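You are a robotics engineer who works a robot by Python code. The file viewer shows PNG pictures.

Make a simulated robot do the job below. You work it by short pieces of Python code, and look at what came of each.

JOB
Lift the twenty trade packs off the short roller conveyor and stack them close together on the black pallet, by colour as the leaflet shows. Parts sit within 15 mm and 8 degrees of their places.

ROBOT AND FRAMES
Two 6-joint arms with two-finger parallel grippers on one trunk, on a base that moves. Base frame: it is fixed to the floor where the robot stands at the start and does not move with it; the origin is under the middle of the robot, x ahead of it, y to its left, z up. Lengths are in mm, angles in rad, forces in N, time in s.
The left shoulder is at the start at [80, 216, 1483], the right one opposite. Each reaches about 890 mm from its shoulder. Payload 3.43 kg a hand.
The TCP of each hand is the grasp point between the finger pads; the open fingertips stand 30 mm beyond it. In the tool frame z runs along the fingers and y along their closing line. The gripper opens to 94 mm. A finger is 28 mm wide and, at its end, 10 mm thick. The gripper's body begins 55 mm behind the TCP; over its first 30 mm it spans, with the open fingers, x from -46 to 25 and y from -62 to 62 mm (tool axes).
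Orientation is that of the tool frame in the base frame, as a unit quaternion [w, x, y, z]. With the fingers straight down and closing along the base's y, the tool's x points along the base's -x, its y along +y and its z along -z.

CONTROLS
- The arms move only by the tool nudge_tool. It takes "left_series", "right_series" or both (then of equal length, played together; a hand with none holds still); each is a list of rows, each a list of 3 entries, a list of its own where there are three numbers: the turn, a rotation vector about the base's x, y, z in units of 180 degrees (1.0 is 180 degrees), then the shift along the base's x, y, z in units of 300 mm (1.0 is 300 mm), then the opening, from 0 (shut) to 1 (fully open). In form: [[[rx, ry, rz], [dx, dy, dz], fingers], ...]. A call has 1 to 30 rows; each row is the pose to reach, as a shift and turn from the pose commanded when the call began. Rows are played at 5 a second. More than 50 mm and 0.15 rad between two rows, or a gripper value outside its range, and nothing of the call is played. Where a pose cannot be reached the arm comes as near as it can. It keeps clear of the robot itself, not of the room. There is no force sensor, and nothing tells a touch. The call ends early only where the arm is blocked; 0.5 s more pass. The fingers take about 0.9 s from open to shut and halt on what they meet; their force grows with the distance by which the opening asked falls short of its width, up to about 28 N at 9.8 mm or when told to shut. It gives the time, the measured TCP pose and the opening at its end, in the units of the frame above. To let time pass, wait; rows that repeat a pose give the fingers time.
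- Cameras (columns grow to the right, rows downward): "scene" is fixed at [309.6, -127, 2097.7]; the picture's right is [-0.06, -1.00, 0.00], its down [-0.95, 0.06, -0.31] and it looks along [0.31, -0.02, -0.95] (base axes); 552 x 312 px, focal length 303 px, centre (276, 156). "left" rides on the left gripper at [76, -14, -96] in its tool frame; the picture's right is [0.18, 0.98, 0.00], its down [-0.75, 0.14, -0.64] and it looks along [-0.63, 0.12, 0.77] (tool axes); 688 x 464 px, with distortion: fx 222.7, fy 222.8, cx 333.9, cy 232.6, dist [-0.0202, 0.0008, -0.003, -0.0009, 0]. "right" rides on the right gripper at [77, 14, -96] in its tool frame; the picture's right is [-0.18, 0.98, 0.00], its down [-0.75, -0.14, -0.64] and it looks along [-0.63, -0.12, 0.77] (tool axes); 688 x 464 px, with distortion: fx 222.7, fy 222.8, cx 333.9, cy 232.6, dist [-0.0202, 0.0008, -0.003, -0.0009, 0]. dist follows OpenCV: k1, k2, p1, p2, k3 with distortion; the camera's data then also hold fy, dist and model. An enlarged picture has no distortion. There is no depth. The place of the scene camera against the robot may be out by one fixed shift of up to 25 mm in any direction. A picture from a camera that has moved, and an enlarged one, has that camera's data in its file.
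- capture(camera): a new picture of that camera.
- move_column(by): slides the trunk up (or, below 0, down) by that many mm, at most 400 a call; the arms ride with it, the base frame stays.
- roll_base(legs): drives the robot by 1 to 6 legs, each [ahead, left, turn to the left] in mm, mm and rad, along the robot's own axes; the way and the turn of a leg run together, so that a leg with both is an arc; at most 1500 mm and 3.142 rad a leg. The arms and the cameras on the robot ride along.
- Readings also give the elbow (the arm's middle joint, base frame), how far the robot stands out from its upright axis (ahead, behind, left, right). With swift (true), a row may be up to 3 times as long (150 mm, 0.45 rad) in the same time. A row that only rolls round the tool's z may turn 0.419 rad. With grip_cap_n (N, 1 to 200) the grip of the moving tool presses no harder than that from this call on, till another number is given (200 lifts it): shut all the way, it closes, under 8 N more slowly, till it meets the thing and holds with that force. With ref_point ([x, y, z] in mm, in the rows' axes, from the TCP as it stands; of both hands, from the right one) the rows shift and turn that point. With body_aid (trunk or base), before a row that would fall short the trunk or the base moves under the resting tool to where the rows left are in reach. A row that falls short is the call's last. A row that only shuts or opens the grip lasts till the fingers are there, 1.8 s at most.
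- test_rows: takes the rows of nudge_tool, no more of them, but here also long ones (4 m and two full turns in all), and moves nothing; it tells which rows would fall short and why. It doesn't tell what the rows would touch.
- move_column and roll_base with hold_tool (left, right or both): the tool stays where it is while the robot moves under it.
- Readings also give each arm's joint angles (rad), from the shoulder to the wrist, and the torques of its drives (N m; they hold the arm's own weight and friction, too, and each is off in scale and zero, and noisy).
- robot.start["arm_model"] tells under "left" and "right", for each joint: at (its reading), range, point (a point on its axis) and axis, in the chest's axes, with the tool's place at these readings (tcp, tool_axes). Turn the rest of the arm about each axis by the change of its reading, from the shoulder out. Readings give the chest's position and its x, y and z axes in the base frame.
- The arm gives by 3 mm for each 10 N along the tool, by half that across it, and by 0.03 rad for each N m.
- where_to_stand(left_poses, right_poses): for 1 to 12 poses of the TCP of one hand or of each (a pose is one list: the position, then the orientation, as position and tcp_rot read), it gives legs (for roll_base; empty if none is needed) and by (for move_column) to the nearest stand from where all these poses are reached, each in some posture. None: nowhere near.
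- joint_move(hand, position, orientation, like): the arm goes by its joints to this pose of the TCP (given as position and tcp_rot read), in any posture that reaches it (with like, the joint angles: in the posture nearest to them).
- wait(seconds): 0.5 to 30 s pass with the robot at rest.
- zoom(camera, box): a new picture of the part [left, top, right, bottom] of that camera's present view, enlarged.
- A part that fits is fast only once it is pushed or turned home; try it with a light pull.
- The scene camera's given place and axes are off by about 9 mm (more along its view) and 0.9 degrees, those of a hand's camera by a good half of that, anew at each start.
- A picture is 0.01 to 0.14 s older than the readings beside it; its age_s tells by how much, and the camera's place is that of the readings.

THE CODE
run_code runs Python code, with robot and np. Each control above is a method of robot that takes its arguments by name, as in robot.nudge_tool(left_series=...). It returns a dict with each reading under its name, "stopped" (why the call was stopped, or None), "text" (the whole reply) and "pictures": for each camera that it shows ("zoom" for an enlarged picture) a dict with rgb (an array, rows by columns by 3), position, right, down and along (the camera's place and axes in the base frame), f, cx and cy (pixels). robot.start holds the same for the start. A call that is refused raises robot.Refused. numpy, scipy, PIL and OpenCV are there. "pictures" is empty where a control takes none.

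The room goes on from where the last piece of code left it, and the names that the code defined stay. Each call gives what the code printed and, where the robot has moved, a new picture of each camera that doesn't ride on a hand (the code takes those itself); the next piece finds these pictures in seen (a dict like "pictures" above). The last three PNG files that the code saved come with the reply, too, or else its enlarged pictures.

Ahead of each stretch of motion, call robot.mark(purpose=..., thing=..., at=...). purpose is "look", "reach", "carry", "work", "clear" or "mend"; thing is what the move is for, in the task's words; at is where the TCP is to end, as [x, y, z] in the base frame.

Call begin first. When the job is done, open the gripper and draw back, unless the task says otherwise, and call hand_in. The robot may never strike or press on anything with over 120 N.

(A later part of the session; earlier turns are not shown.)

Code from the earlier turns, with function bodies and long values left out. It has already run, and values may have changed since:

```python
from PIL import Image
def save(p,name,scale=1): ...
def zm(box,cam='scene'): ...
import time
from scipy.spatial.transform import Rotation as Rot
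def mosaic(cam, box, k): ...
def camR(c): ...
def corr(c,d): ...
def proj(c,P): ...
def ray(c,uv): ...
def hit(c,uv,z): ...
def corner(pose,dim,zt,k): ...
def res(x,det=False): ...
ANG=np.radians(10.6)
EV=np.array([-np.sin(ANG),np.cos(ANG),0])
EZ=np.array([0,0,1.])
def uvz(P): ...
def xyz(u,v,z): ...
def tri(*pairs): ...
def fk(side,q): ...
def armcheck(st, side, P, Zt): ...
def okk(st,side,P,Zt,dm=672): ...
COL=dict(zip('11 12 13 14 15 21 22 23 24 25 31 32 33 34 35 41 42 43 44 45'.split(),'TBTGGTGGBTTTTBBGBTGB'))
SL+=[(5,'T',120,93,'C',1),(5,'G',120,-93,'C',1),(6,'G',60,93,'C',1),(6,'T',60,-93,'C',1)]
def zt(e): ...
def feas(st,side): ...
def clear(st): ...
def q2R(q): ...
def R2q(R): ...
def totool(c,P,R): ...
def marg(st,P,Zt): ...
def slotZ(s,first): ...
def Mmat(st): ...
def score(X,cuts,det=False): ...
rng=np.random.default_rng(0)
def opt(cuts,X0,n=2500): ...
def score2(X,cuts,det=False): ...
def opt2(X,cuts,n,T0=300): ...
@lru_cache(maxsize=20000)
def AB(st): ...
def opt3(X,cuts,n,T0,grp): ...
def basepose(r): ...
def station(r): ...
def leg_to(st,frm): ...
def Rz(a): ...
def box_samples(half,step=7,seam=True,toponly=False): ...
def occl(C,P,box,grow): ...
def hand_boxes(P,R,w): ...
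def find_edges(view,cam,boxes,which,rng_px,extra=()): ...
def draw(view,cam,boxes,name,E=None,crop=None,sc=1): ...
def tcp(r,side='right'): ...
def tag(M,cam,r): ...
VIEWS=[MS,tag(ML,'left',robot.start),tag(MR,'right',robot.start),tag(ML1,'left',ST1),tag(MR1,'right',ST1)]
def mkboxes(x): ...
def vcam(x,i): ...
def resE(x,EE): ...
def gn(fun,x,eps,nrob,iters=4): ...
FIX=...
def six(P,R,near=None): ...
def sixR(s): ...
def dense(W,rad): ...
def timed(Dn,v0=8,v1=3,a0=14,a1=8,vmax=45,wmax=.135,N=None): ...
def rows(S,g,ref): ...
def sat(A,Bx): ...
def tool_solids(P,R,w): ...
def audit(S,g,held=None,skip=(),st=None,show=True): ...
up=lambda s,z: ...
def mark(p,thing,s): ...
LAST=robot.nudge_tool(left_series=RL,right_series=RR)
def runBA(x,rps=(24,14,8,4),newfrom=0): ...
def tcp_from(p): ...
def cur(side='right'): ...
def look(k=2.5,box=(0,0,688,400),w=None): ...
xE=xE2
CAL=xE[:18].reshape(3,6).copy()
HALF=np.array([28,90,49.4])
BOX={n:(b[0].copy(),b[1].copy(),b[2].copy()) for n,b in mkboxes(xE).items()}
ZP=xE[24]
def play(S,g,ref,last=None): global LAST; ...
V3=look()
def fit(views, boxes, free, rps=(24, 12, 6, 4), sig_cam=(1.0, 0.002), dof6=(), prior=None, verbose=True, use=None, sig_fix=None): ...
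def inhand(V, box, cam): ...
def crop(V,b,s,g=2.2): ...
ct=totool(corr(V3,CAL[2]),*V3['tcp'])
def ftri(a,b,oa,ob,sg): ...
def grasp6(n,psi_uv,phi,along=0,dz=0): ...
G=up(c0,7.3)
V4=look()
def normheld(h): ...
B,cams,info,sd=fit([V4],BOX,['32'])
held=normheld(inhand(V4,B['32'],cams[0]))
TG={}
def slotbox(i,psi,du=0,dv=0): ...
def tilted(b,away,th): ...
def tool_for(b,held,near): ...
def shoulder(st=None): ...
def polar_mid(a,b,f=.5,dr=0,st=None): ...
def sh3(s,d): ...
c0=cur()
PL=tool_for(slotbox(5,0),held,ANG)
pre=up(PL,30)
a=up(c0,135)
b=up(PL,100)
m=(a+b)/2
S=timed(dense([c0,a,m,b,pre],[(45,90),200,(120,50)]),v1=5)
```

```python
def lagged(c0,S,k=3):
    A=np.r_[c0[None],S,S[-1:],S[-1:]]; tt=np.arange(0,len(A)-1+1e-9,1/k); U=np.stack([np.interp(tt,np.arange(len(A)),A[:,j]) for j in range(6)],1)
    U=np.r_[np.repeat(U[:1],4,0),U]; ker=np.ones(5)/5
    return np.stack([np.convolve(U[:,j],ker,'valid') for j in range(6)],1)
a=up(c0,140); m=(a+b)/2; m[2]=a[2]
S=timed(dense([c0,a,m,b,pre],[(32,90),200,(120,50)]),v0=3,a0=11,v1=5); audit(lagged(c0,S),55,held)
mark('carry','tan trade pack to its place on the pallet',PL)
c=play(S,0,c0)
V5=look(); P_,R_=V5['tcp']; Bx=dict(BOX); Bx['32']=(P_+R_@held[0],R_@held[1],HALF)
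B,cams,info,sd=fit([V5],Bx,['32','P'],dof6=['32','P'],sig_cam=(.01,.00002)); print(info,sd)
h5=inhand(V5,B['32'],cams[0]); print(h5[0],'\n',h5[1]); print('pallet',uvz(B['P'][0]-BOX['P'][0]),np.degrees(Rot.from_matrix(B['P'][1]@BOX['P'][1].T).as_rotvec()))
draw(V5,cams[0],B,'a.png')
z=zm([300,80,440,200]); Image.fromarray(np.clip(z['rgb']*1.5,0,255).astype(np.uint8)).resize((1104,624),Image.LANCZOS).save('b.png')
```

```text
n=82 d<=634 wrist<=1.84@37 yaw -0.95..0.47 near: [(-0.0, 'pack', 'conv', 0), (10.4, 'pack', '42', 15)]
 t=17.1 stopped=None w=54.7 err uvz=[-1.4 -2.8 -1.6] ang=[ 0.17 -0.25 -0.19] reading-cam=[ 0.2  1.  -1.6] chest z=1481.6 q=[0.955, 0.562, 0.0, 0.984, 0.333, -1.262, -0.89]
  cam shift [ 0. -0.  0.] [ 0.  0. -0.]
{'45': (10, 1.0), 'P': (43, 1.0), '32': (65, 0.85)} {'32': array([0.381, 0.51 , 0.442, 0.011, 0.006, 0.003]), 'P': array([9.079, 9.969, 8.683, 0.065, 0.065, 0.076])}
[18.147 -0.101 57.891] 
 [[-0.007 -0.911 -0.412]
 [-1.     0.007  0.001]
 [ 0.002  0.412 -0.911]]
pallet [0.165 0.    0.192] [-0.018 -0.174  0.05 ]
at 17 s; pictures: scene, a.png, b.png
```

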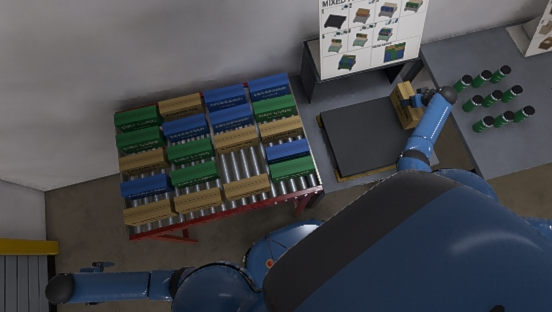

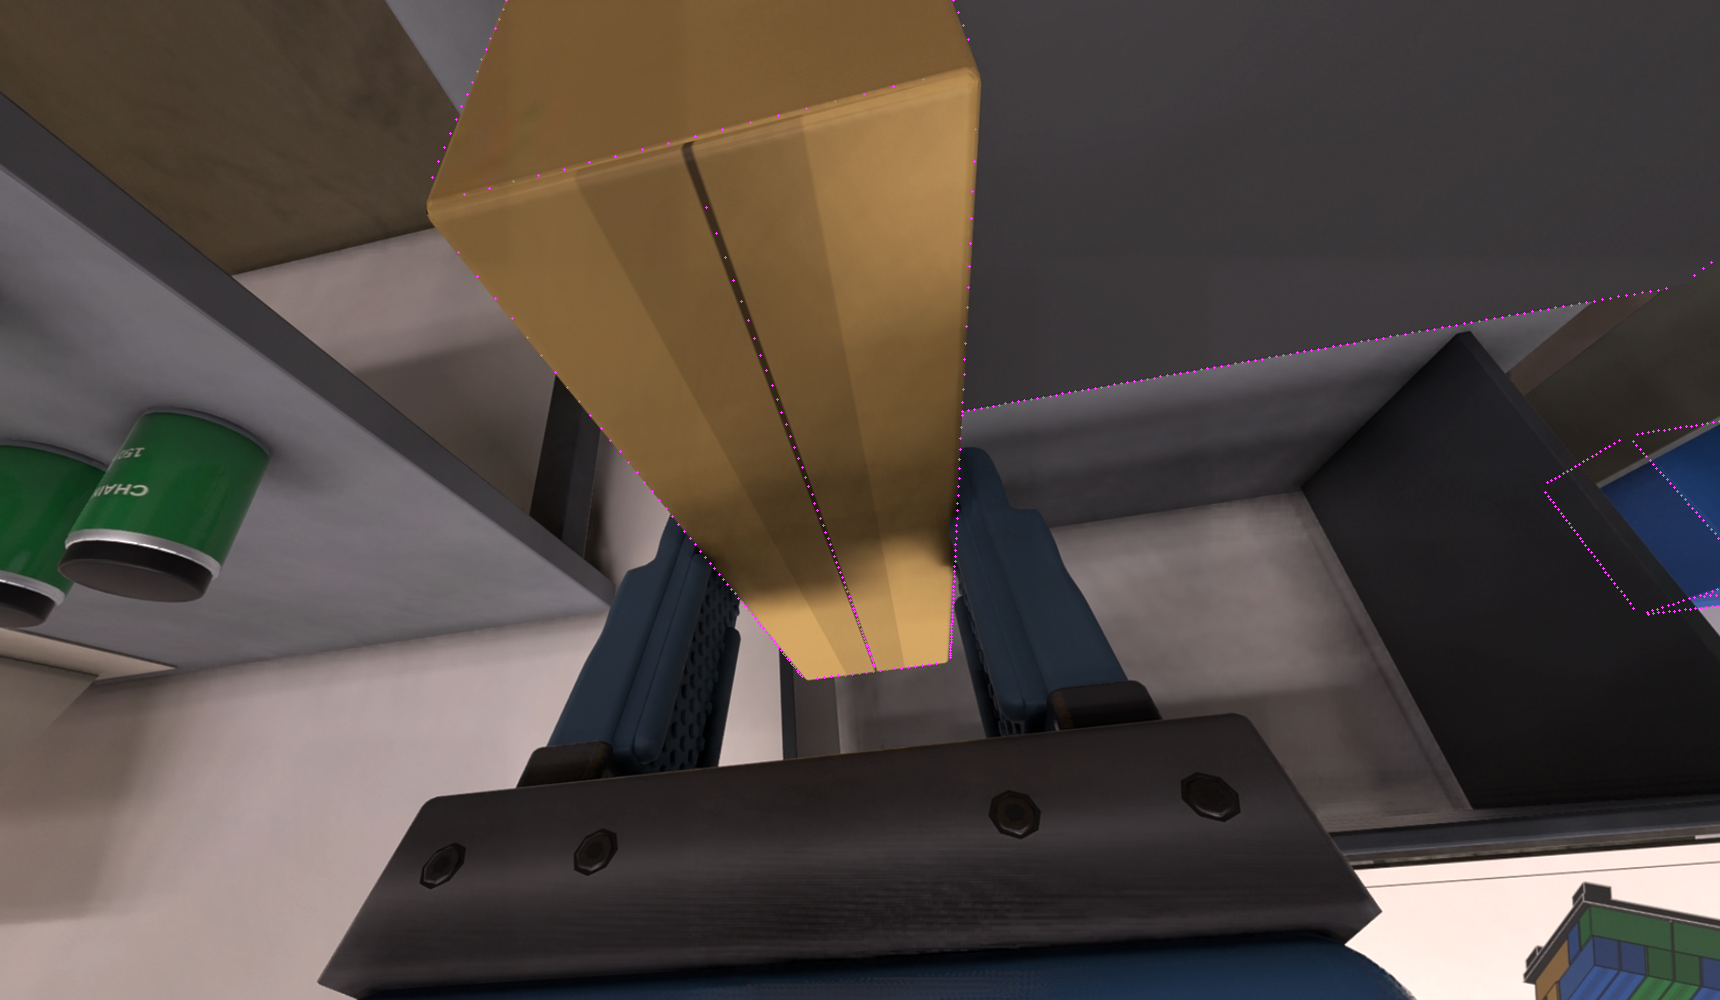

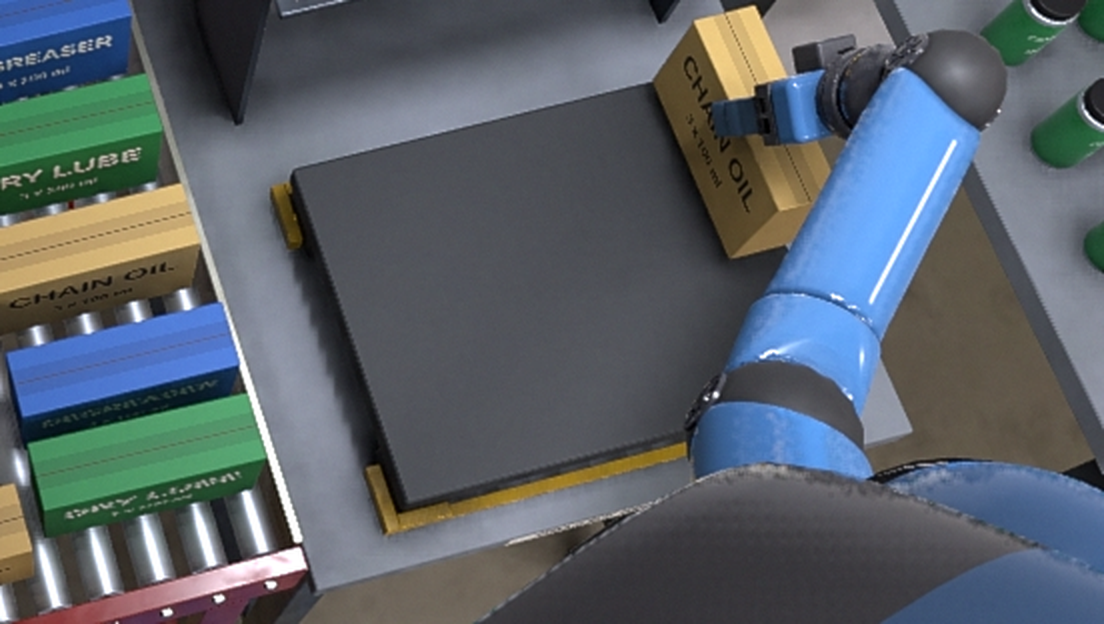

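```python
def scene_view(box=(300,70,450,200),k=5):
    M=mosaic('scene',list(box),k); M['cam']='scene'; M['occ']=robot_boxes(); return M
def seg_box(a,b,r):
    a=np.array(a,float);b=np.array(b,float);d=b-a;L=np.linalg.norm(d);z=d/L;x_=np.cross(z,[.3,.5,.81]);x_/=np.linalg.norm(x_)
    return ((a+b)/2,np.c_[x_,np.cross(z,x_),z],np.array([r,r,L/2+r]))
def robot_boxes():
    P,R=tcp(LAST); Wr=P-205*R[:,2]; E=np.array(LAST['right_elbow']); sh=shoulder(); bp=basepose(LAST); cz=LAST['chest position'][2]
    return hand_boxes(P,R,LAST['right_gripper_width'])+[seg_box(Wr,E,48),seg_box(Wr,P-150*R[:,2],48),seg_box(E,sh,60),(np.r_[bp[:2],cz+130],Rz(bp[2]),np.array([125,150,200.])),(np.r_[bp[:2],cz+30],Rz(bp[2]),np.array([130,290,110.]))]
S5=scene_view(); hb=(P_+R_@held[0],R_@held[1],HALF)
V5['gone']=['32'];V5['others']={'h':hb};V5['skip']=['45'];V4['skip']=['32'];V3['skip']=['32']
VIEWS+= [V3,V4,V5]
xE3=runBA(xE,rps=(6,4),newfrom=6); print()
xE=xE3; CAL=xE[:18].reshape(3,6).copy(); ZP=xE[24]; BOX={n:(b[0].copy(),b[1].copy(),b[2].copy()) for n,b in mkboxes(xE).items() if n in BOX}
Bx=dict(BOX);Bx['32']=hb
B,cams,info,sd=fit([S5],Bx,['32'],sig_cam=(.3,.0005),use=['P','32']); print(info,uvz(B['32'][0]-hb[0]),np.degrees(Rot.from_matrix(B['32'][1]@hb[1].T).as_rotvec()))
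B,cams,info,sd=fit([S5],Bx,['32'],dof6=['32'],sig_cam=(.3,.0005),use=['P','32']); print(info,uvz(B['32'][0]-hb[0]),np.degrees(Rot.from_matrix(B['32'][1]@hb[1].T).as_rotvec()),sd)
draw(S5,cams[0],Bx,'a.png',sc=1.6)
```

```text
[(2450, 0.23), (671, 0.42), (264, 0.41), (683, 0.46), (421, 0.47), (681, 0.45), (171, 0.58), (202, 0.81), (42, 0.14)]
[[ 13.559   1.067 -12.732   0.009  -0.006  -0.012]
 [ -2.078   0.053  -4.694  -0.005   0.005  -0.004]
 [ -2.059  -3.036   2.18   -0.004  -0.004   0.002]] [179.918  55.76   98.726 921.13  398.947 319.014 828.709] 
 [2.739 2.455 3.041 0.002 0.003 0.002 0.913 1.486 1.295 0.002 0.002 0.002 0.637 1.586 1.138 0.001 0.002 0.001 0.468 0.159 0.33  1.854 1.609 1.07  2.13 ] 
 [[ 0.022  0.002 -0.02   0.138 -0.094 -0.183]
 [-0.152  0.274 -0.042  0.226  0.164  0.895]
 [-0.034  0.15   0.165  0.25  -0.03   1.536]
 [ 0.069 -0.272 -0.146 -0.564  0.136 -1.126]
 [ 0.042  0.55  -0.667 -0.187 -0.34  -0.575]
 [-0.271 -0.125  0.279  0.726  0.02  -0.544]
 [-0.179 -0.142  0.283 -0.094  0.096  0.301]
 [ 0.383 -0.425  0.062 -0.71  -0.071 -0.594]
 [-0.023 -0.131 -0.035 -0.243  0.044 -0.004]]
15 [973.8 243.3] 9.5; 14 [874.2 246. ] 9.7; 13 [768.4 244. ] 9.8; 12 [661.  248.2] 9.2; 11 [552.1 248.5] 10.4; 25 [983.5  48.2] 10.5; 24 [878.8  46.3] 11.8; 23 [765.6  44.6] 11.0; 22 [660.1  47.7] 11.1; 21 [548.9  49.8] 9.5; 35 [ 981. -149.] 9.6; 34 [ 875.8 -152.1] 11.9; 33 [ 767.3 -152.1] 11.2; 32 [ 658.1 -151.7] 11.0; 31 [ 552.2 -149.8] 10.7; 45 [ 982.9 -350.4] 10.8; 44 [ 872.6 -346.5] 9.5; 43 [ 764.7 -347.7] 10.7; 42 [ 656.8 -348.9] 9.7; 41 [ 578.3 -346.2] 9.3; P [ 660.9 -755.1] 10.6; 
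  cam shift [-0.   0.1 -0. ] [ 0.2  0.2 -0.1]
{'P': (121, 1.0), '32': (72, 0.99)} [-0.044 -1.209  0.   ] [-0.    0.    0.04]
  cam shift [-0.   0.1 -0. ] [ 0.2  0.2 -0.1]
{'P': (121, 1.0), '32': (72, 0.99)} [ 0.506 -1.886 -1.168] [ 0.063  0.808 -0.305] {'32': array([3.21 , 3.052, 6.084, 0.011, 0.026, 0.015])}
at 17 s; pictures: a.png
```

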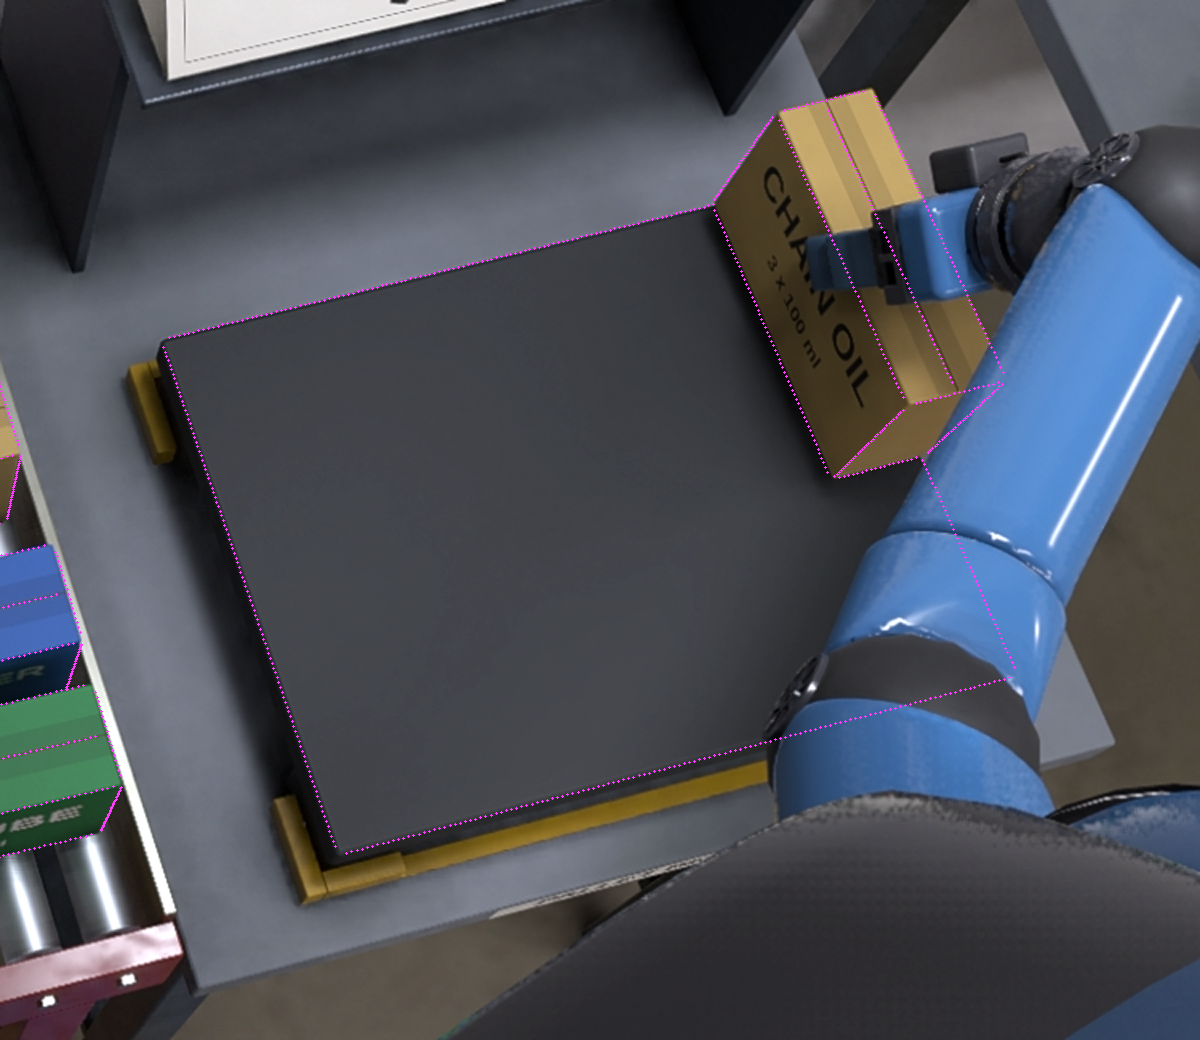

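```python
CMD=S[-1].copy()
def ref(w=.6):
    c=cur(); d=c-CMD; d[3]=(d[3]+np.pi)%(2*np.pi)-np.pi
    if np.linalg.norm(d[:3])>6: w=1
    r=c-(1-w)*d; return r
_play=play
def play(S,g,r,last=None):
    global CMD
    c=_play(S,g,r,last); CMD=S[-1].copy(); return c
c0=ref(1.0); PL=tool_for(slotbox(5,0,dv=.6),held,ANG)
S=timed(dense([c0,PL],[]),v0=5,v1=2,a1=5); audit(S,55,held)
mark('carry','tan trade pack to its place on the pallet',PL)
c=play(S,0,c0); print(LAST['right_joint torques'])
```

```text
n=4 d<=648 wrist<=1.24@0 yaw -0.95..-0.95 near: [(-0.0, 'pack', 'P', 3)]
 t=18.2 stopped=None w=54.7 err uvz=[-0.5 -0.   4. ] ang=[0.15 0.01 0.1 ] reading-cam=[ 0.7  2.4 -1.6] chest z=1481.7 q=[0.949, 0.572, 0.0, 0.883, 0.349, -1.175, -0.918]
[0.99, 17.56, 0.05, 7.18, 0.78, 0.28, 0.06]
at 18 s; pictures: scene
```

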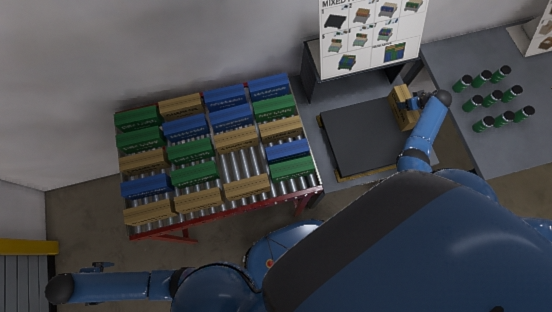

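```python
V6=look(); P_,R_=V6['tcp']; hb=(P_+R_@held[0],R_@held[1],HALF); Bx=dict(BOX); Bx['32']=hb
B,cams,info,sd=fit([V6],Bx,['32'],dof6=['32'],use=['P','32'],sig_cam=(1.2,.001)); h6=inhand(V6,B['32'],cams[0]); print(info,h6[0],'\n',h6[1])
print('cam z',V5['position'][2],V6['position'][2],'cmd dz',PL[2]-c0[2])
S6=scene_view()
for Sv,Vv in ((S5,V5),(S6,V6)):
    P_,R_=Vv['tcp']; hb=(P_+R_@held[0],R_@held[1],HALF); Bx['32']=hb
    B,cams,info,sd=fit([Sv],Bx,['32'],sig_cam=(.01,.00001),use=['P','32']); print(info,uvz(hb[0]),uvz(B['32'][0]))
Image.fromarray(np.hstack([crop(S5,(400,40,680,340),3,1.5),crop(S6,(400,40,680,340),3,1.5)])).save('a.png')
```

```text
cam shift [-0.6 -0.  -0.8] [-0.2 -0.   0.3]
{'P': (38, 0.97), '32': (64, 0.91)} [18.17   0.263 57.589] 
 [[-0.006 -0.91  -0.415]
 [-1.     0.007 -0.002]
 [ 0.005  0.415 -0.91 ]]
cam z 1019.2 995.2 cmd dz -27.565904236714005
  cam shift [-0.  0. -0.] [ 0.  0. -0.]
{'P': (121, 1.0), '32': (72, 0.99)} [ 720.127 -911.472  905.653] [ 720.417 -913.158  905.653]
  cam shift [-0.  0. -0.] [ 0.  0. -0.]
{'P': (120, 1.0), '32': (76, 0.99)} [ 721.422 -907.031  882.158] [ 722.166 -907.814  882.158]
at 18 s; pictures: a.png
```

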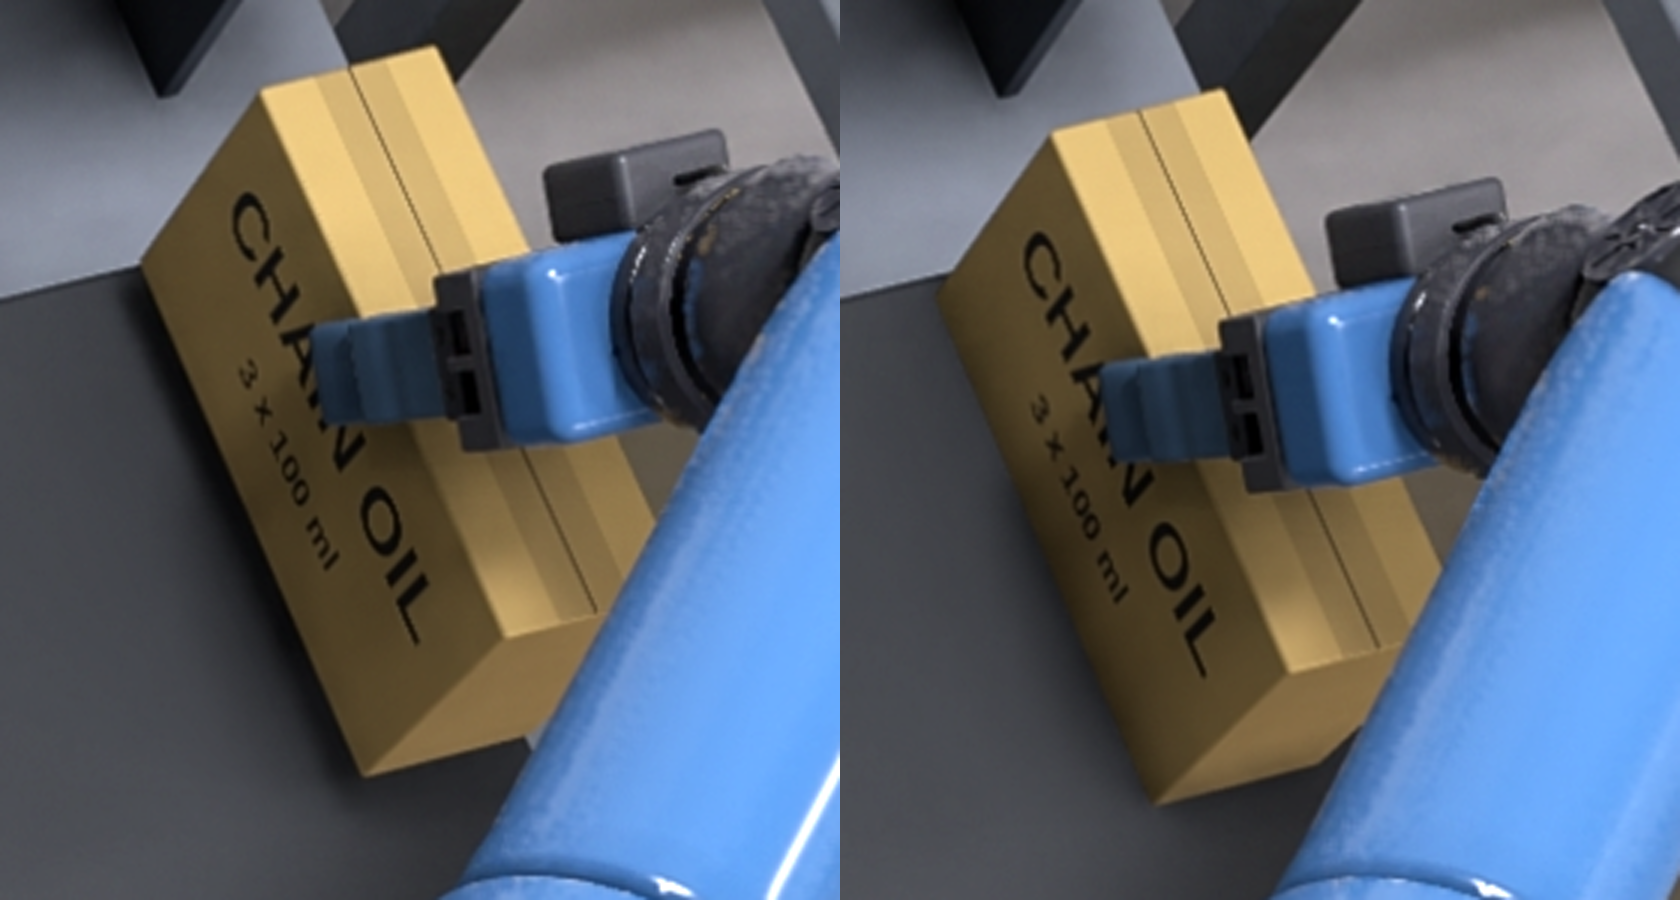

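```python
c0=CMD.copy(); E_=up(c0,48)
S=np.r_[c0[None],timed(dense([c0,E_],[]),v0=4,v1=8,a1=12)]
mark('clear','tan trade pack on the pallet',E_)
c=play(S,66,c0)
V7=look(); BOX['s5']=slotbox(5,0); S7=scene_view()
B,cams,info,sd=fit([V7],BOX,['s5'],dof6=['s5'],use=['P','s5'],sig_cam=(1.,.001)); print(info,uvz(B['s5'][0]-BOX['s5'][0]),np.degrees(Rot.from_matrix(B['s5'][1]@BOX['s5'][1].T).as_rotvec()),sd)
B,cams,info,sd=fit([V7,S7],BOX,['s5'],dof6=['s5'],use=['P','s5'],sig_cam=(1.,.001)); print(info,uvz(B['s5'][0]-BOX['s5'][0]),np.degrees(Rot.from_matrix(B['s5'][1]@BOX['s5'][1].T).as_rotvec()),sd)
draw(V7,cams[0],B,'a.png'); draw(S7,cams[1],B,'b.png',sc=1.5)
Image.fromarray(np.hstack([crop(S6,(400,40,680,340),3,1.5),crop(S7,(400,40,680,340),3,1.5)])).save('c.png')
```

```text
t=20.2 stopped=None w=66.0 err uvz=[-0.   0.8  2.2] ang=[-0.14  0.31  0.1 ] reading-cam=[ 1.2  1.5 -3. ] chest z=1481.6 q=[0.948, 0.545, 0.0, 1.075, 0.332, -1.332, -0.852]
  cam shift [-0.7 -0.  -0.8] [-0.3 -0.   0.2]
{'P': (43, 1.0), 's5': (77, 1.0)} [1.167 0.858 3.231] [-0.12  -0.097 -0.113] {'s5': array([2.577, 1.355, 0.948, 0.02 , 0.011, 0.003])}
  cam shift [-0.8 -0.2 -0.7] [-0.3  0.   0.2]
  cam shift [-0.2  0.3  0.1] [0.2 0.2 0. ]
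{'P': (163, 1.0), 's5': (166, 1.0)} [0.434 0.794 3.417] [ 0.003 -0.144 -0.109] {'s5': array([0.816, 0.642, 0.724, 0.008, 0.006, 0.003])}
at 20 s; pictures: scene, a.png, b.png, c.png
```

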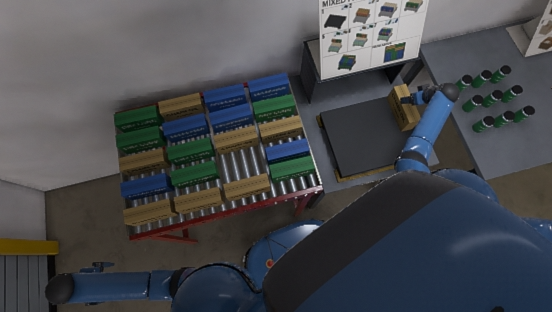

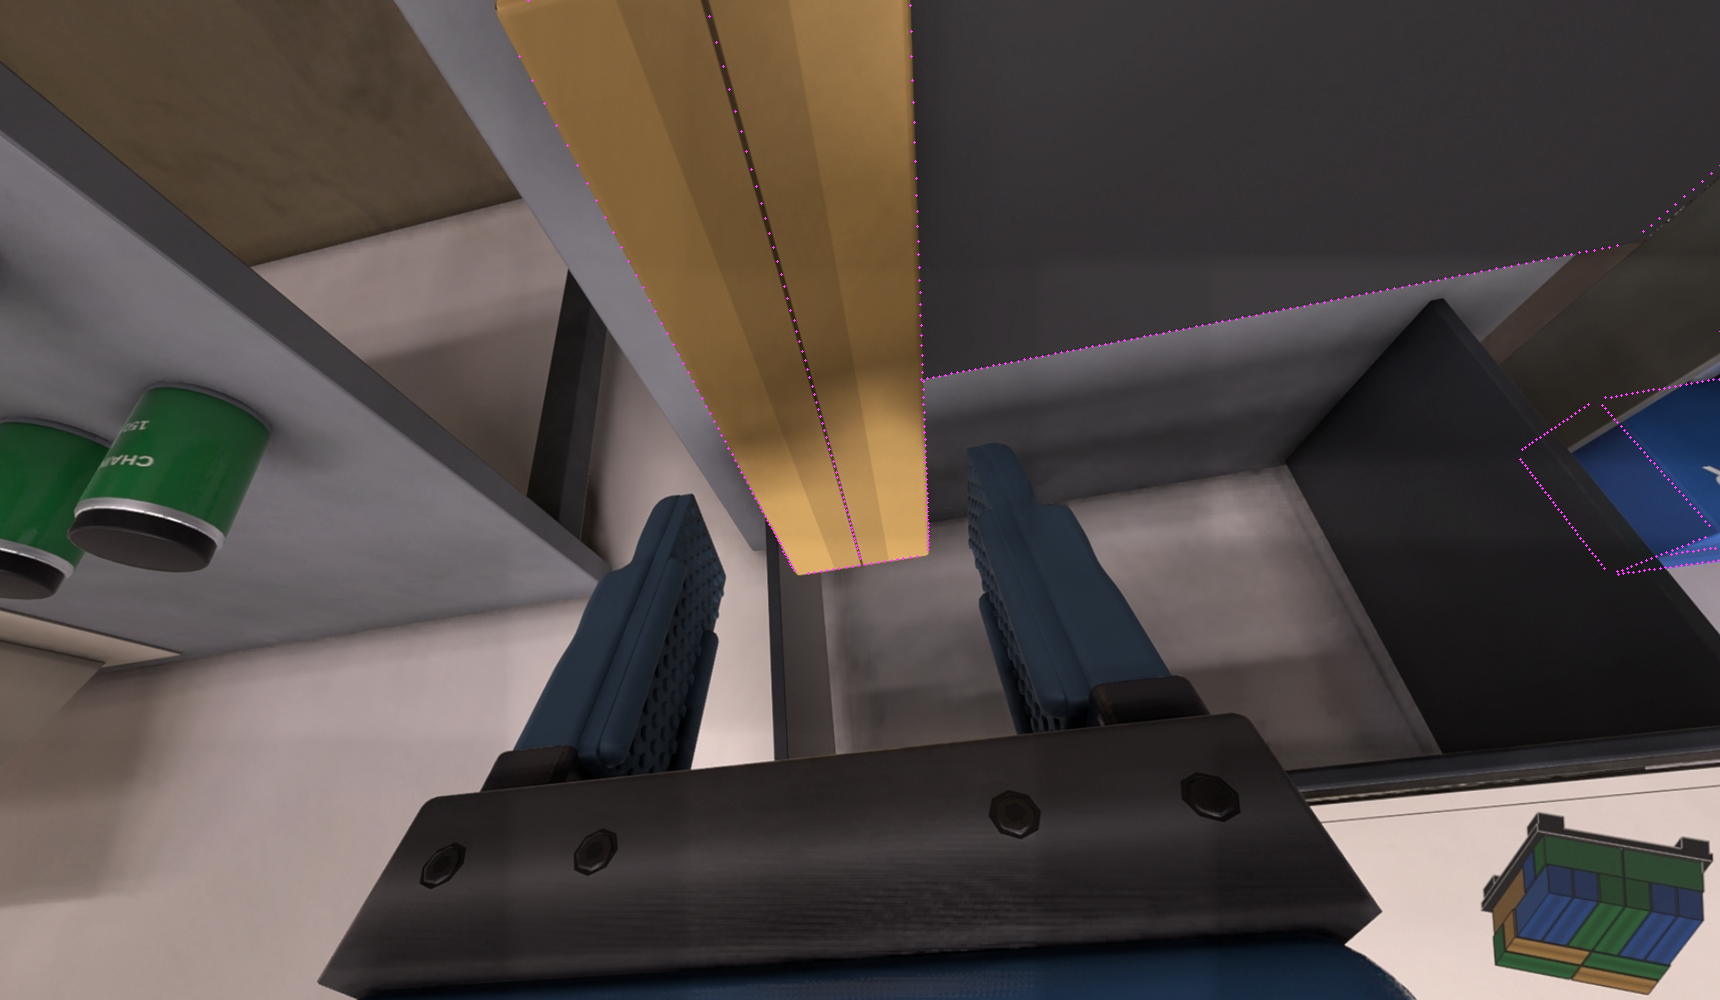

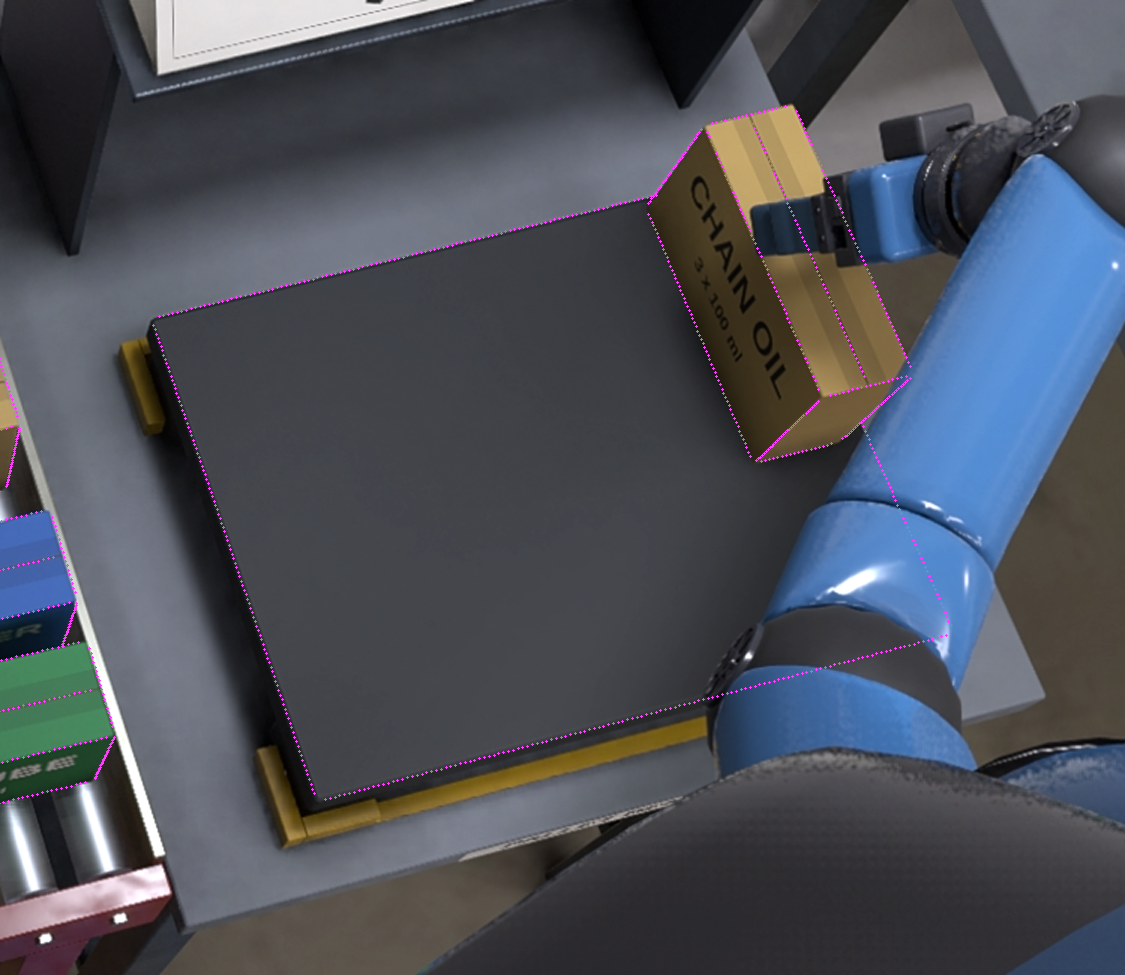

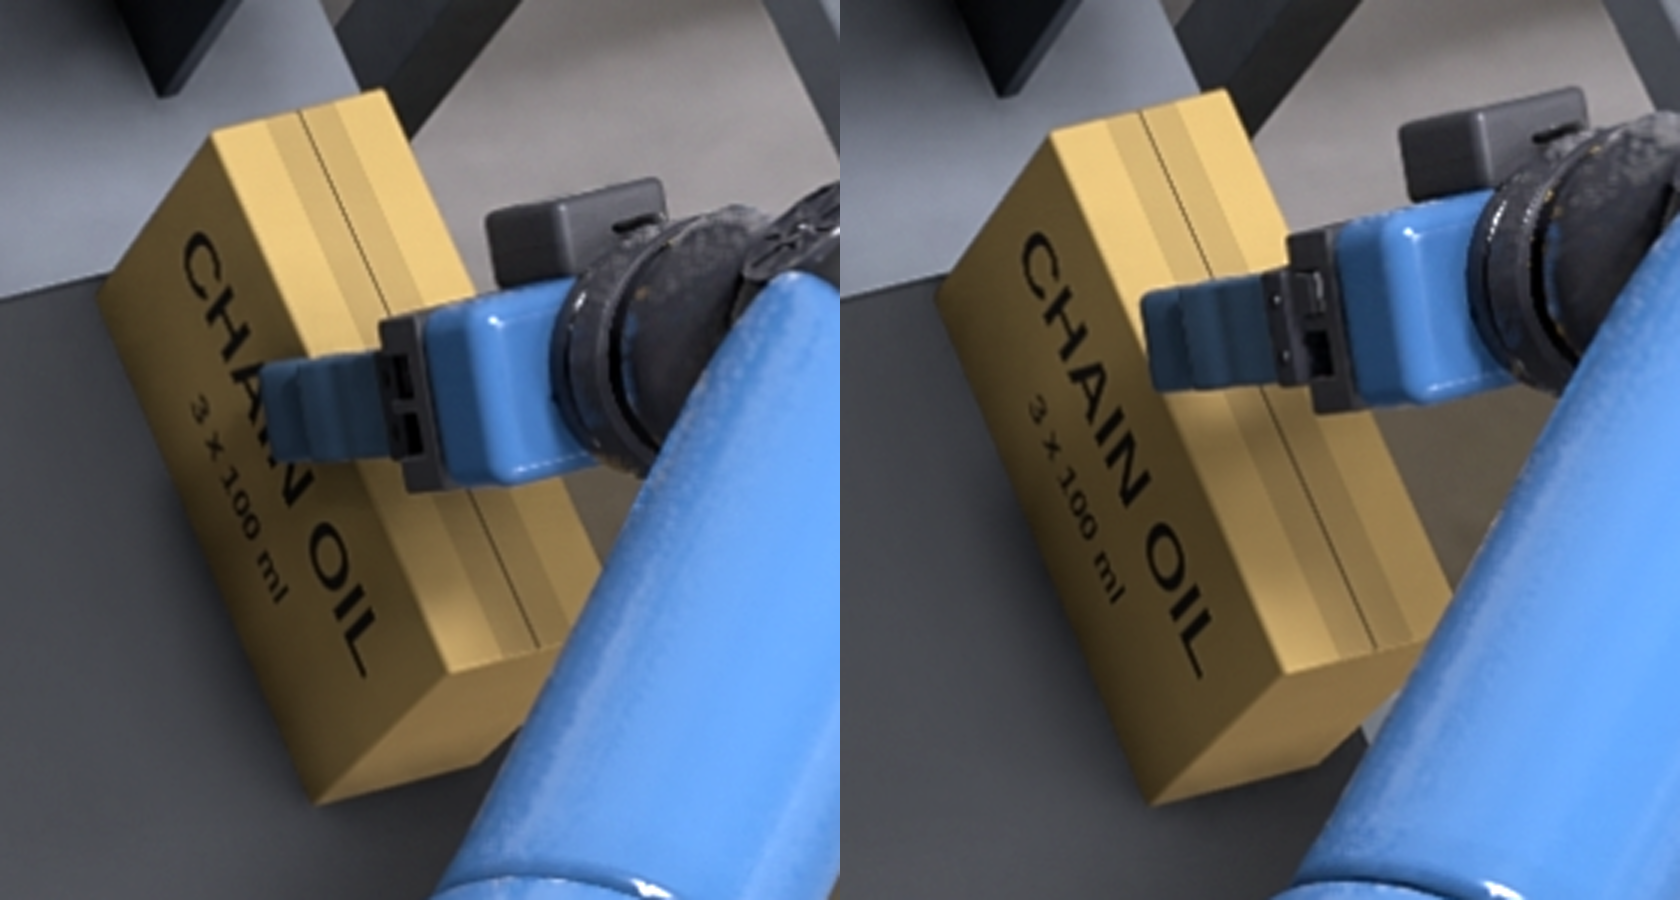

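```python
c_,R_,h_=B['s5']; ZP=831.4
def flat(b,z):
    c,R,h=b; return np.r_[c[:2],z],Rz(np.arctan2(R[1,0],R[0,0])),h
BOX['s5']=flat(B['s5'],ZP+HALF[2]); FIX['deck']=(np.r_[BOX['P'][0][:2],ZP-20],BOX['P'][1],np.array([160,200,20.]))
def satv(C,Rs,h1,b):
    c2,R2,h2=b; N=len(C); A1=Rs.transpose(0,2,1); A2=np.broadcast_to(R2.T,(N,3,3))
    ax=np.concatenate([A1,A2,np.cross(A1[:,:,None],A2[:,None]).reshape(N,9,3)],1); n=np.linalg.norm(ax,axis=2); ax=ax/np.maximum(n,1e-6)[...,None]
    sep=abs((ax*(c2-C)[:,None]).sum(2))-abs(ax@Rs)@h1-abs(ax@R2)@h2
    return np.where(n>1e-3,sep,-1e9).max(1)
def solids(w,held):
    T={'tipA':((0,w/2+5,16),(14,5.3,14)),'tipB':((0,-w/2-5,16),(14,5.3,14)),'finA':((0,w/2+7.5,-25),(15,8,28)),'finB':((0,-w/2-7.5,-25),(15,8,28)),
       'body':((-10.5,0,-70),(35.5,62,15)),'back':((-15,0,-165),(60,62,80)),'cam':((80,14,-104),(22,24,22))}
    T={k:(np.array(c,float),np.eye(3),np.array(h,float)) for k,(c,h) in T.items()}
    if held is not None: T['pack']=(held[0],held[1],HALF)
    return T
def clearances(S,w,held):
    R=sixR(S); out={}
    for k,(c,Rl,h) in solids(w,held).items():
        C=S[:,:3]+R@c; Rs=R@Rl; rad=np.linalg.norm(h)
        for n,b in {**BOX,**FIX}.items():
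            if n=='P': continue
            dist=np.linalg.norm(np.maximum(abs((C-b[0])@b[1])-b[2],0),axis=1)-rad; m=dist<20
            if m.any(): v=np.full(len(S),99.); v[m]=satv(C[m],Rs[m],h,b); out[(k,n)]=v
    return out
def kin(S,st=None):
    Q=Rz(-ANG); return armcheck(st or station(LAST),'right',S[:,:3]@Q.T,sixR(S)[:,:,2]@Q.T)
def penalty(S,w,held,st=None,want=16,show=False):
    s=np.r_[0,np.cumsum(np.linalg.norm(np.diff(S[:,:3],axis=0),axis=1))]; p=0; low=[]
    for k,v in clearances(S,w,held).items():
        f=lambda c,d:(c-.3+np.maximum(0,d-12)*.2) if c<7 else c*.8+np.maximum(0,d-110)*.3
        req=np.minimum(want,np.minimum(f(v[0],s),f(v[-1],s[-1]-s))); e=np.maximum(0,req-v); p+=e.max()**2*.5+e.mean()
        if v.min()<12: low.append((round(float(v.min()),1),k[0],k[1],int(100*s[v.argmin()]/s[-1])))
    d,y,wp,q4=kin(S,st); dm=max(668,d[0]+1,d[-1]+1); wm=max(1.93,wp[0]+.005,wp[-1]+.005)
    p+=max(0,d.max()-dm)**2*.5+(max(0,wp.max()-wm)*200)**2*.5+(max(0,abs(y).max()-1.82)*200)**2
    if show: print(f'  pen={p:.1f} d<={d.max():.0f} wrist<={wp.max():.2f} yaw {y.min():.2f}..{y.max():.2f} near:',sorted(low)[:8])
    return p
def search(mk,x0,sc,lo,hi,w,held,st=None,n=260,want=16):
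    def f(x):
        Dn=mk(x)[::5]; Dn=np.r_[Dn,mk.end[None]]; R=Rot.from_matrix(sixR(Dn)); dP=np.diff(Dn[:,:3],axis=0); ln=np.linalg.norm(dP,axis=1)+1e-9
        dl=np.maximum(ln,(R[1:]*R[:-1].inv()).magnitude()*333); T=dP/ln[:,None]; bend=(np.linalg.norm(np.diff(T,axis=0),axis=1)**2/np.maximum((ln[1:]+ln[:-1])/2,3)).sum()
        return dl.sum()/45+bend*12+abs(np.diff(Dn[:,4:],axis=0)).sum()*2+penalty(Dn,w,held,st,want)
    x=np.array(x0,float);b=f(x);sc=np.array(sc,float)
    for it in range(n):
        y=np.clip(x+sc*rng.normal(size=len(x))*(rng.random(len(x))<.35)*rng.choice([.25,1]),lo,hi); g=f(y)
        if g<b: x,b=y,g
    return x
def plan_move(c0,end,tail,w,held,H0,Hend,st=None,n=260,want=16,side=np.zeros(3)):
    # c0 -> lift -> mid -> above the end -> tail -> end
    def mk(x):
        a=up(c0,x[0]); b=sh3(up(tail[0],x[1]),side*x[9]); m=(a+b)/2; m[:3]+=xyz(x[2],x[3],x[4]); m[5]+=x[10]; m[4]+=x[11]; m[3]+=x[12]
        return dense([c0,a,m,b]+tail+[end],[(x[5]*x[0],x[6]),400,(x[7],x[8])]+[12]*len(tail))
    mk.end=end
    x=search(mk,[H0,Hend,0,0,5,.3,80,100,40,0,0,0,0],[20,20,35,35,20,.15,30,30,20,25,.06,.05,.15],[2,3,-250,-250,-60,.05,15,15,5,0,-.25,-.2,-.6],[190,170,250,250,90,1,250,250,170,200,.25,.2,.6],w,held,st,n,want)
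    return mk(x),x
def plan_reach(n,psi,phi,w=76,c0=None,st=None,**kw):
    c0=ref() if c0 is None else c0; G=grasp6(n,psi,phi,**kw)
    Dn,x=plan_move(c0,G,[up(G,34)],w,None,15,25,st); S=timed(Dn,v0=8,a0=14,v1=3,a1=8)
    print(' reach',n,len(S),x.round(2)); penalty(lagged(c0,S),w,None,st,show=True); return c0,S
def place_pose(i,psi,held,away,near,th=9,du=0,dv=0,dz=0):
    b=slotbox(i,psi,du,dv); b=(b[0]+EZ*dz,b[1],b[2])
    if away is not None: b=tilted(b,away,np.radians(th))
    return tool_for(b,held,near)
def plan_carry(PL,held,free,c0=None,st=None,n=320,H0=135):
    c0=ref() if c0 is None else c0
    tail=[sh3(PL,EZ*30+free*11),sh3(PL,EZ*9+free*1.5)]
    Dn,x=plan_move(c0,PL,tail,55,held,H0,70,st,n,side=free); S=timed(Dn,v0=3,a0=11,v1=1.5,a1=6)
    print(' carry',len(S),x.round(2)); penalty(lagged(c0,S),55,held,st,show=True); return c0,S
t=time.time(); c0,S=plan_reach('31',np.pi/2,np.radians(20)); print(time.time()-t)
print(np.c_[[uvz(s[:3]) for s in S],np.degrees(S[:,3:])].round(0)); print(robot.test_rows(right_series=rows(S,76,c0))['text'])
```

```text
reach 31 23 [  2.    29.41 -14.59  78.48  69.89   1.   111.22  32.9   68.95  26.92  -0.01  -0.     0.17]
  pen=0.0 d<=622 wrist<=1.81 yaw -0.95..0.66 near: [(9.6, 'finA', '31', 98), (9.6, 'finB', '31', 98), (9.8, 'tipA', '31', 97), (9.8, 'tipB', '31', 96)]
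6.063204765319824
[[ 713. -893.  989.   12.    0.   25.]
 [ 707. -867.  994.   15.    0.   25.]
 [ 699. -829. 1001.   20.    0.   25.]
 [ 690. -788. 1007.   25.    0.   24.]
 [ 681. -746. 1014.   30.    0.   24.]
 [ 672. -704. 1019.   35.    0.   24.]
 [ 664. -662. 1025.   40.    0.   23.]
 [ 655. -620. 1029.   45.    0.   23.]
 [ 646. -578. 1033.   50.    0.   23.]
 [ 637. -536. 1037.   55.    0.   23.]
 [ 627. -494. 1039.   60.    0.   22.]
 [ 618. -452. 1040.   65.    0.   22.]
 [ 609. -410. 1039.   70.    0.   22.]
 [ 600. -368. 1037.   75.    0.   21.]
 [ 591. -326. 1031.   80.    0.   21.]
 [ 581. -285. 1023.   85.   -0.   21.]
 [ 572. -244. 1013.   90.   -0.   21.]
 [ 563. -203. 1004.   95.   -0.   20.]
 [ 555. -169.  995.   99.   -0.   20.]
 [ 552. -156.  973.  101.    0.   20.]
 [ 552. -156.  951.  101.    0.   20.]
 [ 552. -156.  937.  101.    0.   20.]
 [ 552. -156.  930.  101.    0.   20.]]
every row is in reach
at 20 s; pictures: scene
```

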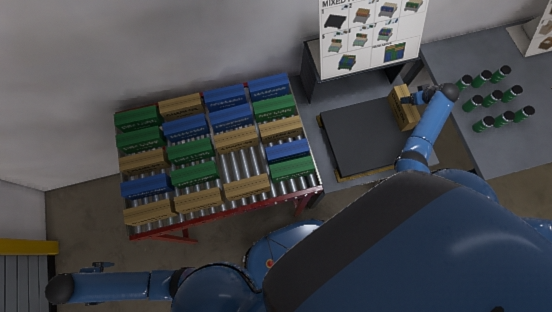

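```python
NAME={'T':'tan','G':'green','B':'blue'}
def do_reach(n,c0,S,w=76):
    r=robot.test_rows(right_series=rows(S,w,c0)[:30])['text']; assert r.startswith('every row is in reach'),r
    mark('reach',f'{NAME[COL[n]]} trade pack on the conveyor',S[-1])
    return play(S,w,c0,last=0)
def measure_held(n,name='a.png'):
    V=look(); B,cams,info,sd=fit([V],BOX,[n],rps=(40,20,10,5,4)); h=normheld(inhand(V,B[n],cams[0]))
    B6,cams6,info6,sd=fit([V],{**BOX,n:B[n]},[n],dof6=[n],verbose=False,rps=(12,6,4)); h6=normheld(inhand(V,B6[n],cams6[0]))
    for nm,hh in(('3dof',h),('6dof',h6)):
        c,R=hh; print(f'  {nm}: lateral {c[1]:.1f} along {c@R[:,1]:.1f} top below tcp {-c@R[:,2]-HALF[2]:.1f} pitch {np.degrees(np.arcsin(R[2,1])):.2f} yaw {np.degrees(R[1,1]):.2f} roll {np.degrees(R[1,2]):.2f}')
    print('  moved',uvz(B[n][0]-BOX[n][0]).round(1),info[n],info6[n]); draw(V,cams[0],B,name,sc=.6)
    return V,h,h6,cams[0]
c0,S=plan_reach('31',np.pi/2,np.radians(20),dz=.5)
do_reach('31',c0,S)
V,held,h6,cam=measure_held('31')
```

```text
reach 31 22 [  2.     5.34  25.   -41.66  56.45   0.95  15.    15.    15.81   3.63  -0.03   0.     0.17]
  pen=0.0 d<=622 wrist<=1.81 yaw -0.95..0.66 near: [(9.2, 'tipA', '31', 96), (9.6, 'finA', '31', 99), (9.6, 'finB', '31', 99), (9.8, 'tipB', '31', 98)]
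 t=26.5 stopped=None w=54.8 err uvz=[1.3 1.9 0.7] ang=[-0.11 -0.03  0.15] reading-cam=[-0.   0.7 -1.9] chest z=1481.7 q=[-0.663, 0.134, 0.0, 1.532, 0.25, -1.419, -0.798]
  cam shift [-0.6  0.6  0.5] [-1.2 -2.  -1.7]
  3dof: lateral 0.0 along 4.0 top below tcp 10.5 pitch 20.11 yaw 0.05 roll 0.12
  6dof: lateral 0.1 along 4.5 top below tcp 10.7 pitch 19.97 yaw 0.04 roll -0.07
  moved [0.3 0.4 0. ] (51, 0.98) (57, 0.96)
at 27 s; pictures: scene, a.png
```

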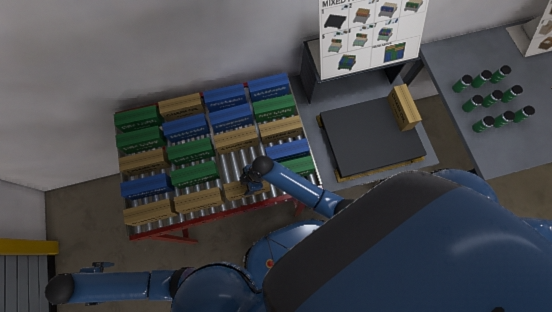

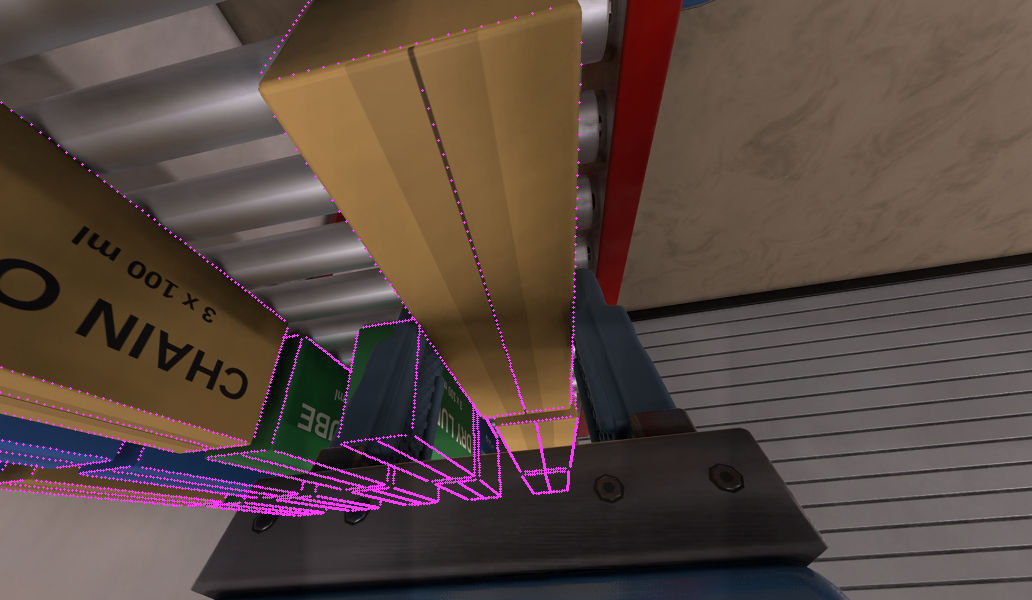

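```python
def do_carry(n,c0,S):
    R=rows(S,0,c0); r=robot.test_rows(right_series=R[:30])['text']; assert r.startswith('every row is in reach'),r
    mark('carry',f'{NAME[COL[n]]} trade pack to its place on the pallet',S[-1])
    return play(S,0,c0)
def rel(b):
    c,R,h=BOX['P']; d=R.T@(b[0]-c); a=np.degrees(np.arctan2(b[1][1,0],b[1][0,0])-np.arctan2(R[1,0],R[0,0])); return np.r_[d[:2],(a+45)%90-45]
def stack(): return [n for n in BOX if n[0]=='s']
def check_set(i,held,psi,away,th=9,scene=True):
    V=look(); P_,R_=V['tcp']; Bx=dict(BOX); Bx['h']=(P_+R_@held[0],R_@held[1],HALF)
    B,cams,info,sd=fit([V],Bx,['h'],dof6=['h'],use=['P','h']+stack(),sig_cam=(1.5,.002),rps=(16,8,4))
    w=slotbox(i,psi); w=tilted(w,away,np.radians(th)) if away is not None else w
    h6=normheld(inhand(V,B['h'],cams[0])); c,R=h6
    print(f'  in hand: along {c@R[:,1]:.1f} top {-c@R[:,2]-HALF[2]:.1f} pitch {np.degrees(np.arcsin(R[2,1])):.2f} roll {np.degrees(R[1,2]):.2f}')
    print('  off aim',uvz(B['h'][0]-w[0]).round(1),np.degrees(uvz(Rot.from_matrix(B['h'][1]@w[1].T).as_rotvec())).round(2),info)
    Rt=B['h'][1]@h6[1].T; s=six(B['h'][0]-Rt@h6[0],Rt)
    print('  clearances when open',{k:round(float(v[0]),1) for k,v in clearances(s[None],61,h6).items() if v[0]<9}, 'torques',LAST['right_joint torques'])
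    draw(V,cams[0],B,'a.png',sc=.7); return V,B
del BOX['31']
PL=place_pose(4,0,held,EV,ANG); PL=sh3(PL,xyz(1.2,2.2,.3))
c0,S=plan_carry(PL,held,EV); print(np.c_[[uvz(s[:3]) for s in S],np.degrees(S[:,3:])].round(0)[[0,1,2,3,4,5,-7,-6,-5,-4,-3,-2,-1]])
```

```text
carry 24 [144.7   27.7    3.12 -18.48  20.06   0.42  72.88  54.94  33.63  44.38   0.     0.02   0.03]
  pen=5.9 d<=593 wrist<=1.86 yaw -0.76..0.66 near: [(-0.8, 'pack', 'conv', 0), (0.3, 'pack', 'deck', 100), (6.9, 'pack', 's5', 100), (8.5, 'pack', '41', 11), (9.3, 'tipB', 's5', 100)]
[[ 553. -155.  940.  101.   -0.   20.]
 [ 553. -155.  960.  101.   -0.   20.]
 [ 553. -155.  990.  101.   -0.   20.]
 [ 553. -156. 1032.  100.   -0.   20.]
 [ 560. -182. 1066.   97.   -0.   20.]
 [ 571. -225. 1072.   91.   -1.   20.]
 [ 709. -737. 1008.   16.   -8.   20.]
 [ 716. -769.  999.   12.   -9.   20.]
 [ 719. -795.  987.   11.   -9.   20.]
 [ 719. -814.  974.   11.   -9.   20.]
 [ 719. -823.  959.   11.   -9.   20.]
 [ 719. -826.  949.   11.   -9.   20.]
 [ 719. -827.  944.   11.   -9.   20.]]
at 27 s; pictures: none, as the robot has not moved
```

```python
do_carry('31',c0,S)
V,B=check_set(4,held,0,EV)
z=zm([360,70,440,150]); Image.fromarray(np.clip(z['rgb']*1.4,0,255).astype(np.uint8)).resize((1104,624),Image.LANCZOS).save('b.png')
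```

```text
t=31.7 stopped=None w=54.9 err uvz=[-0.3  0.5 -0.1] ang=[0.12 0.07 0.03] reading-cam=[-0.2 -0.3 -1.7] chest z=1481.6 q=[0.763, 0.354, 0.0, 1.264, 0.096, -1.246, -0.688]
  cam shift [-0.2 -0.4 -0.8] [-0.8  0.2  1.7]
  in hand: along 4.2 top 10.7 pitch 19.68 roll -0.13
  off aim [ 1.3  2.5 -0.9] [ 0.24 -0.38  0.29] {'P': (27, 1.0), 'h': (64, 0.92), 's5': (62, 0.89)}
  clearances when open {('tipB', 's5'): 6.4, ('pack', 's5'): 7.0, ('pack', 'deck'): -1.4} torques [0.83, 17.36, 0.22, 8.94, -0.11, 0.4, 0.04]
at 32 s; pictures: scene, a.png, b.png
```

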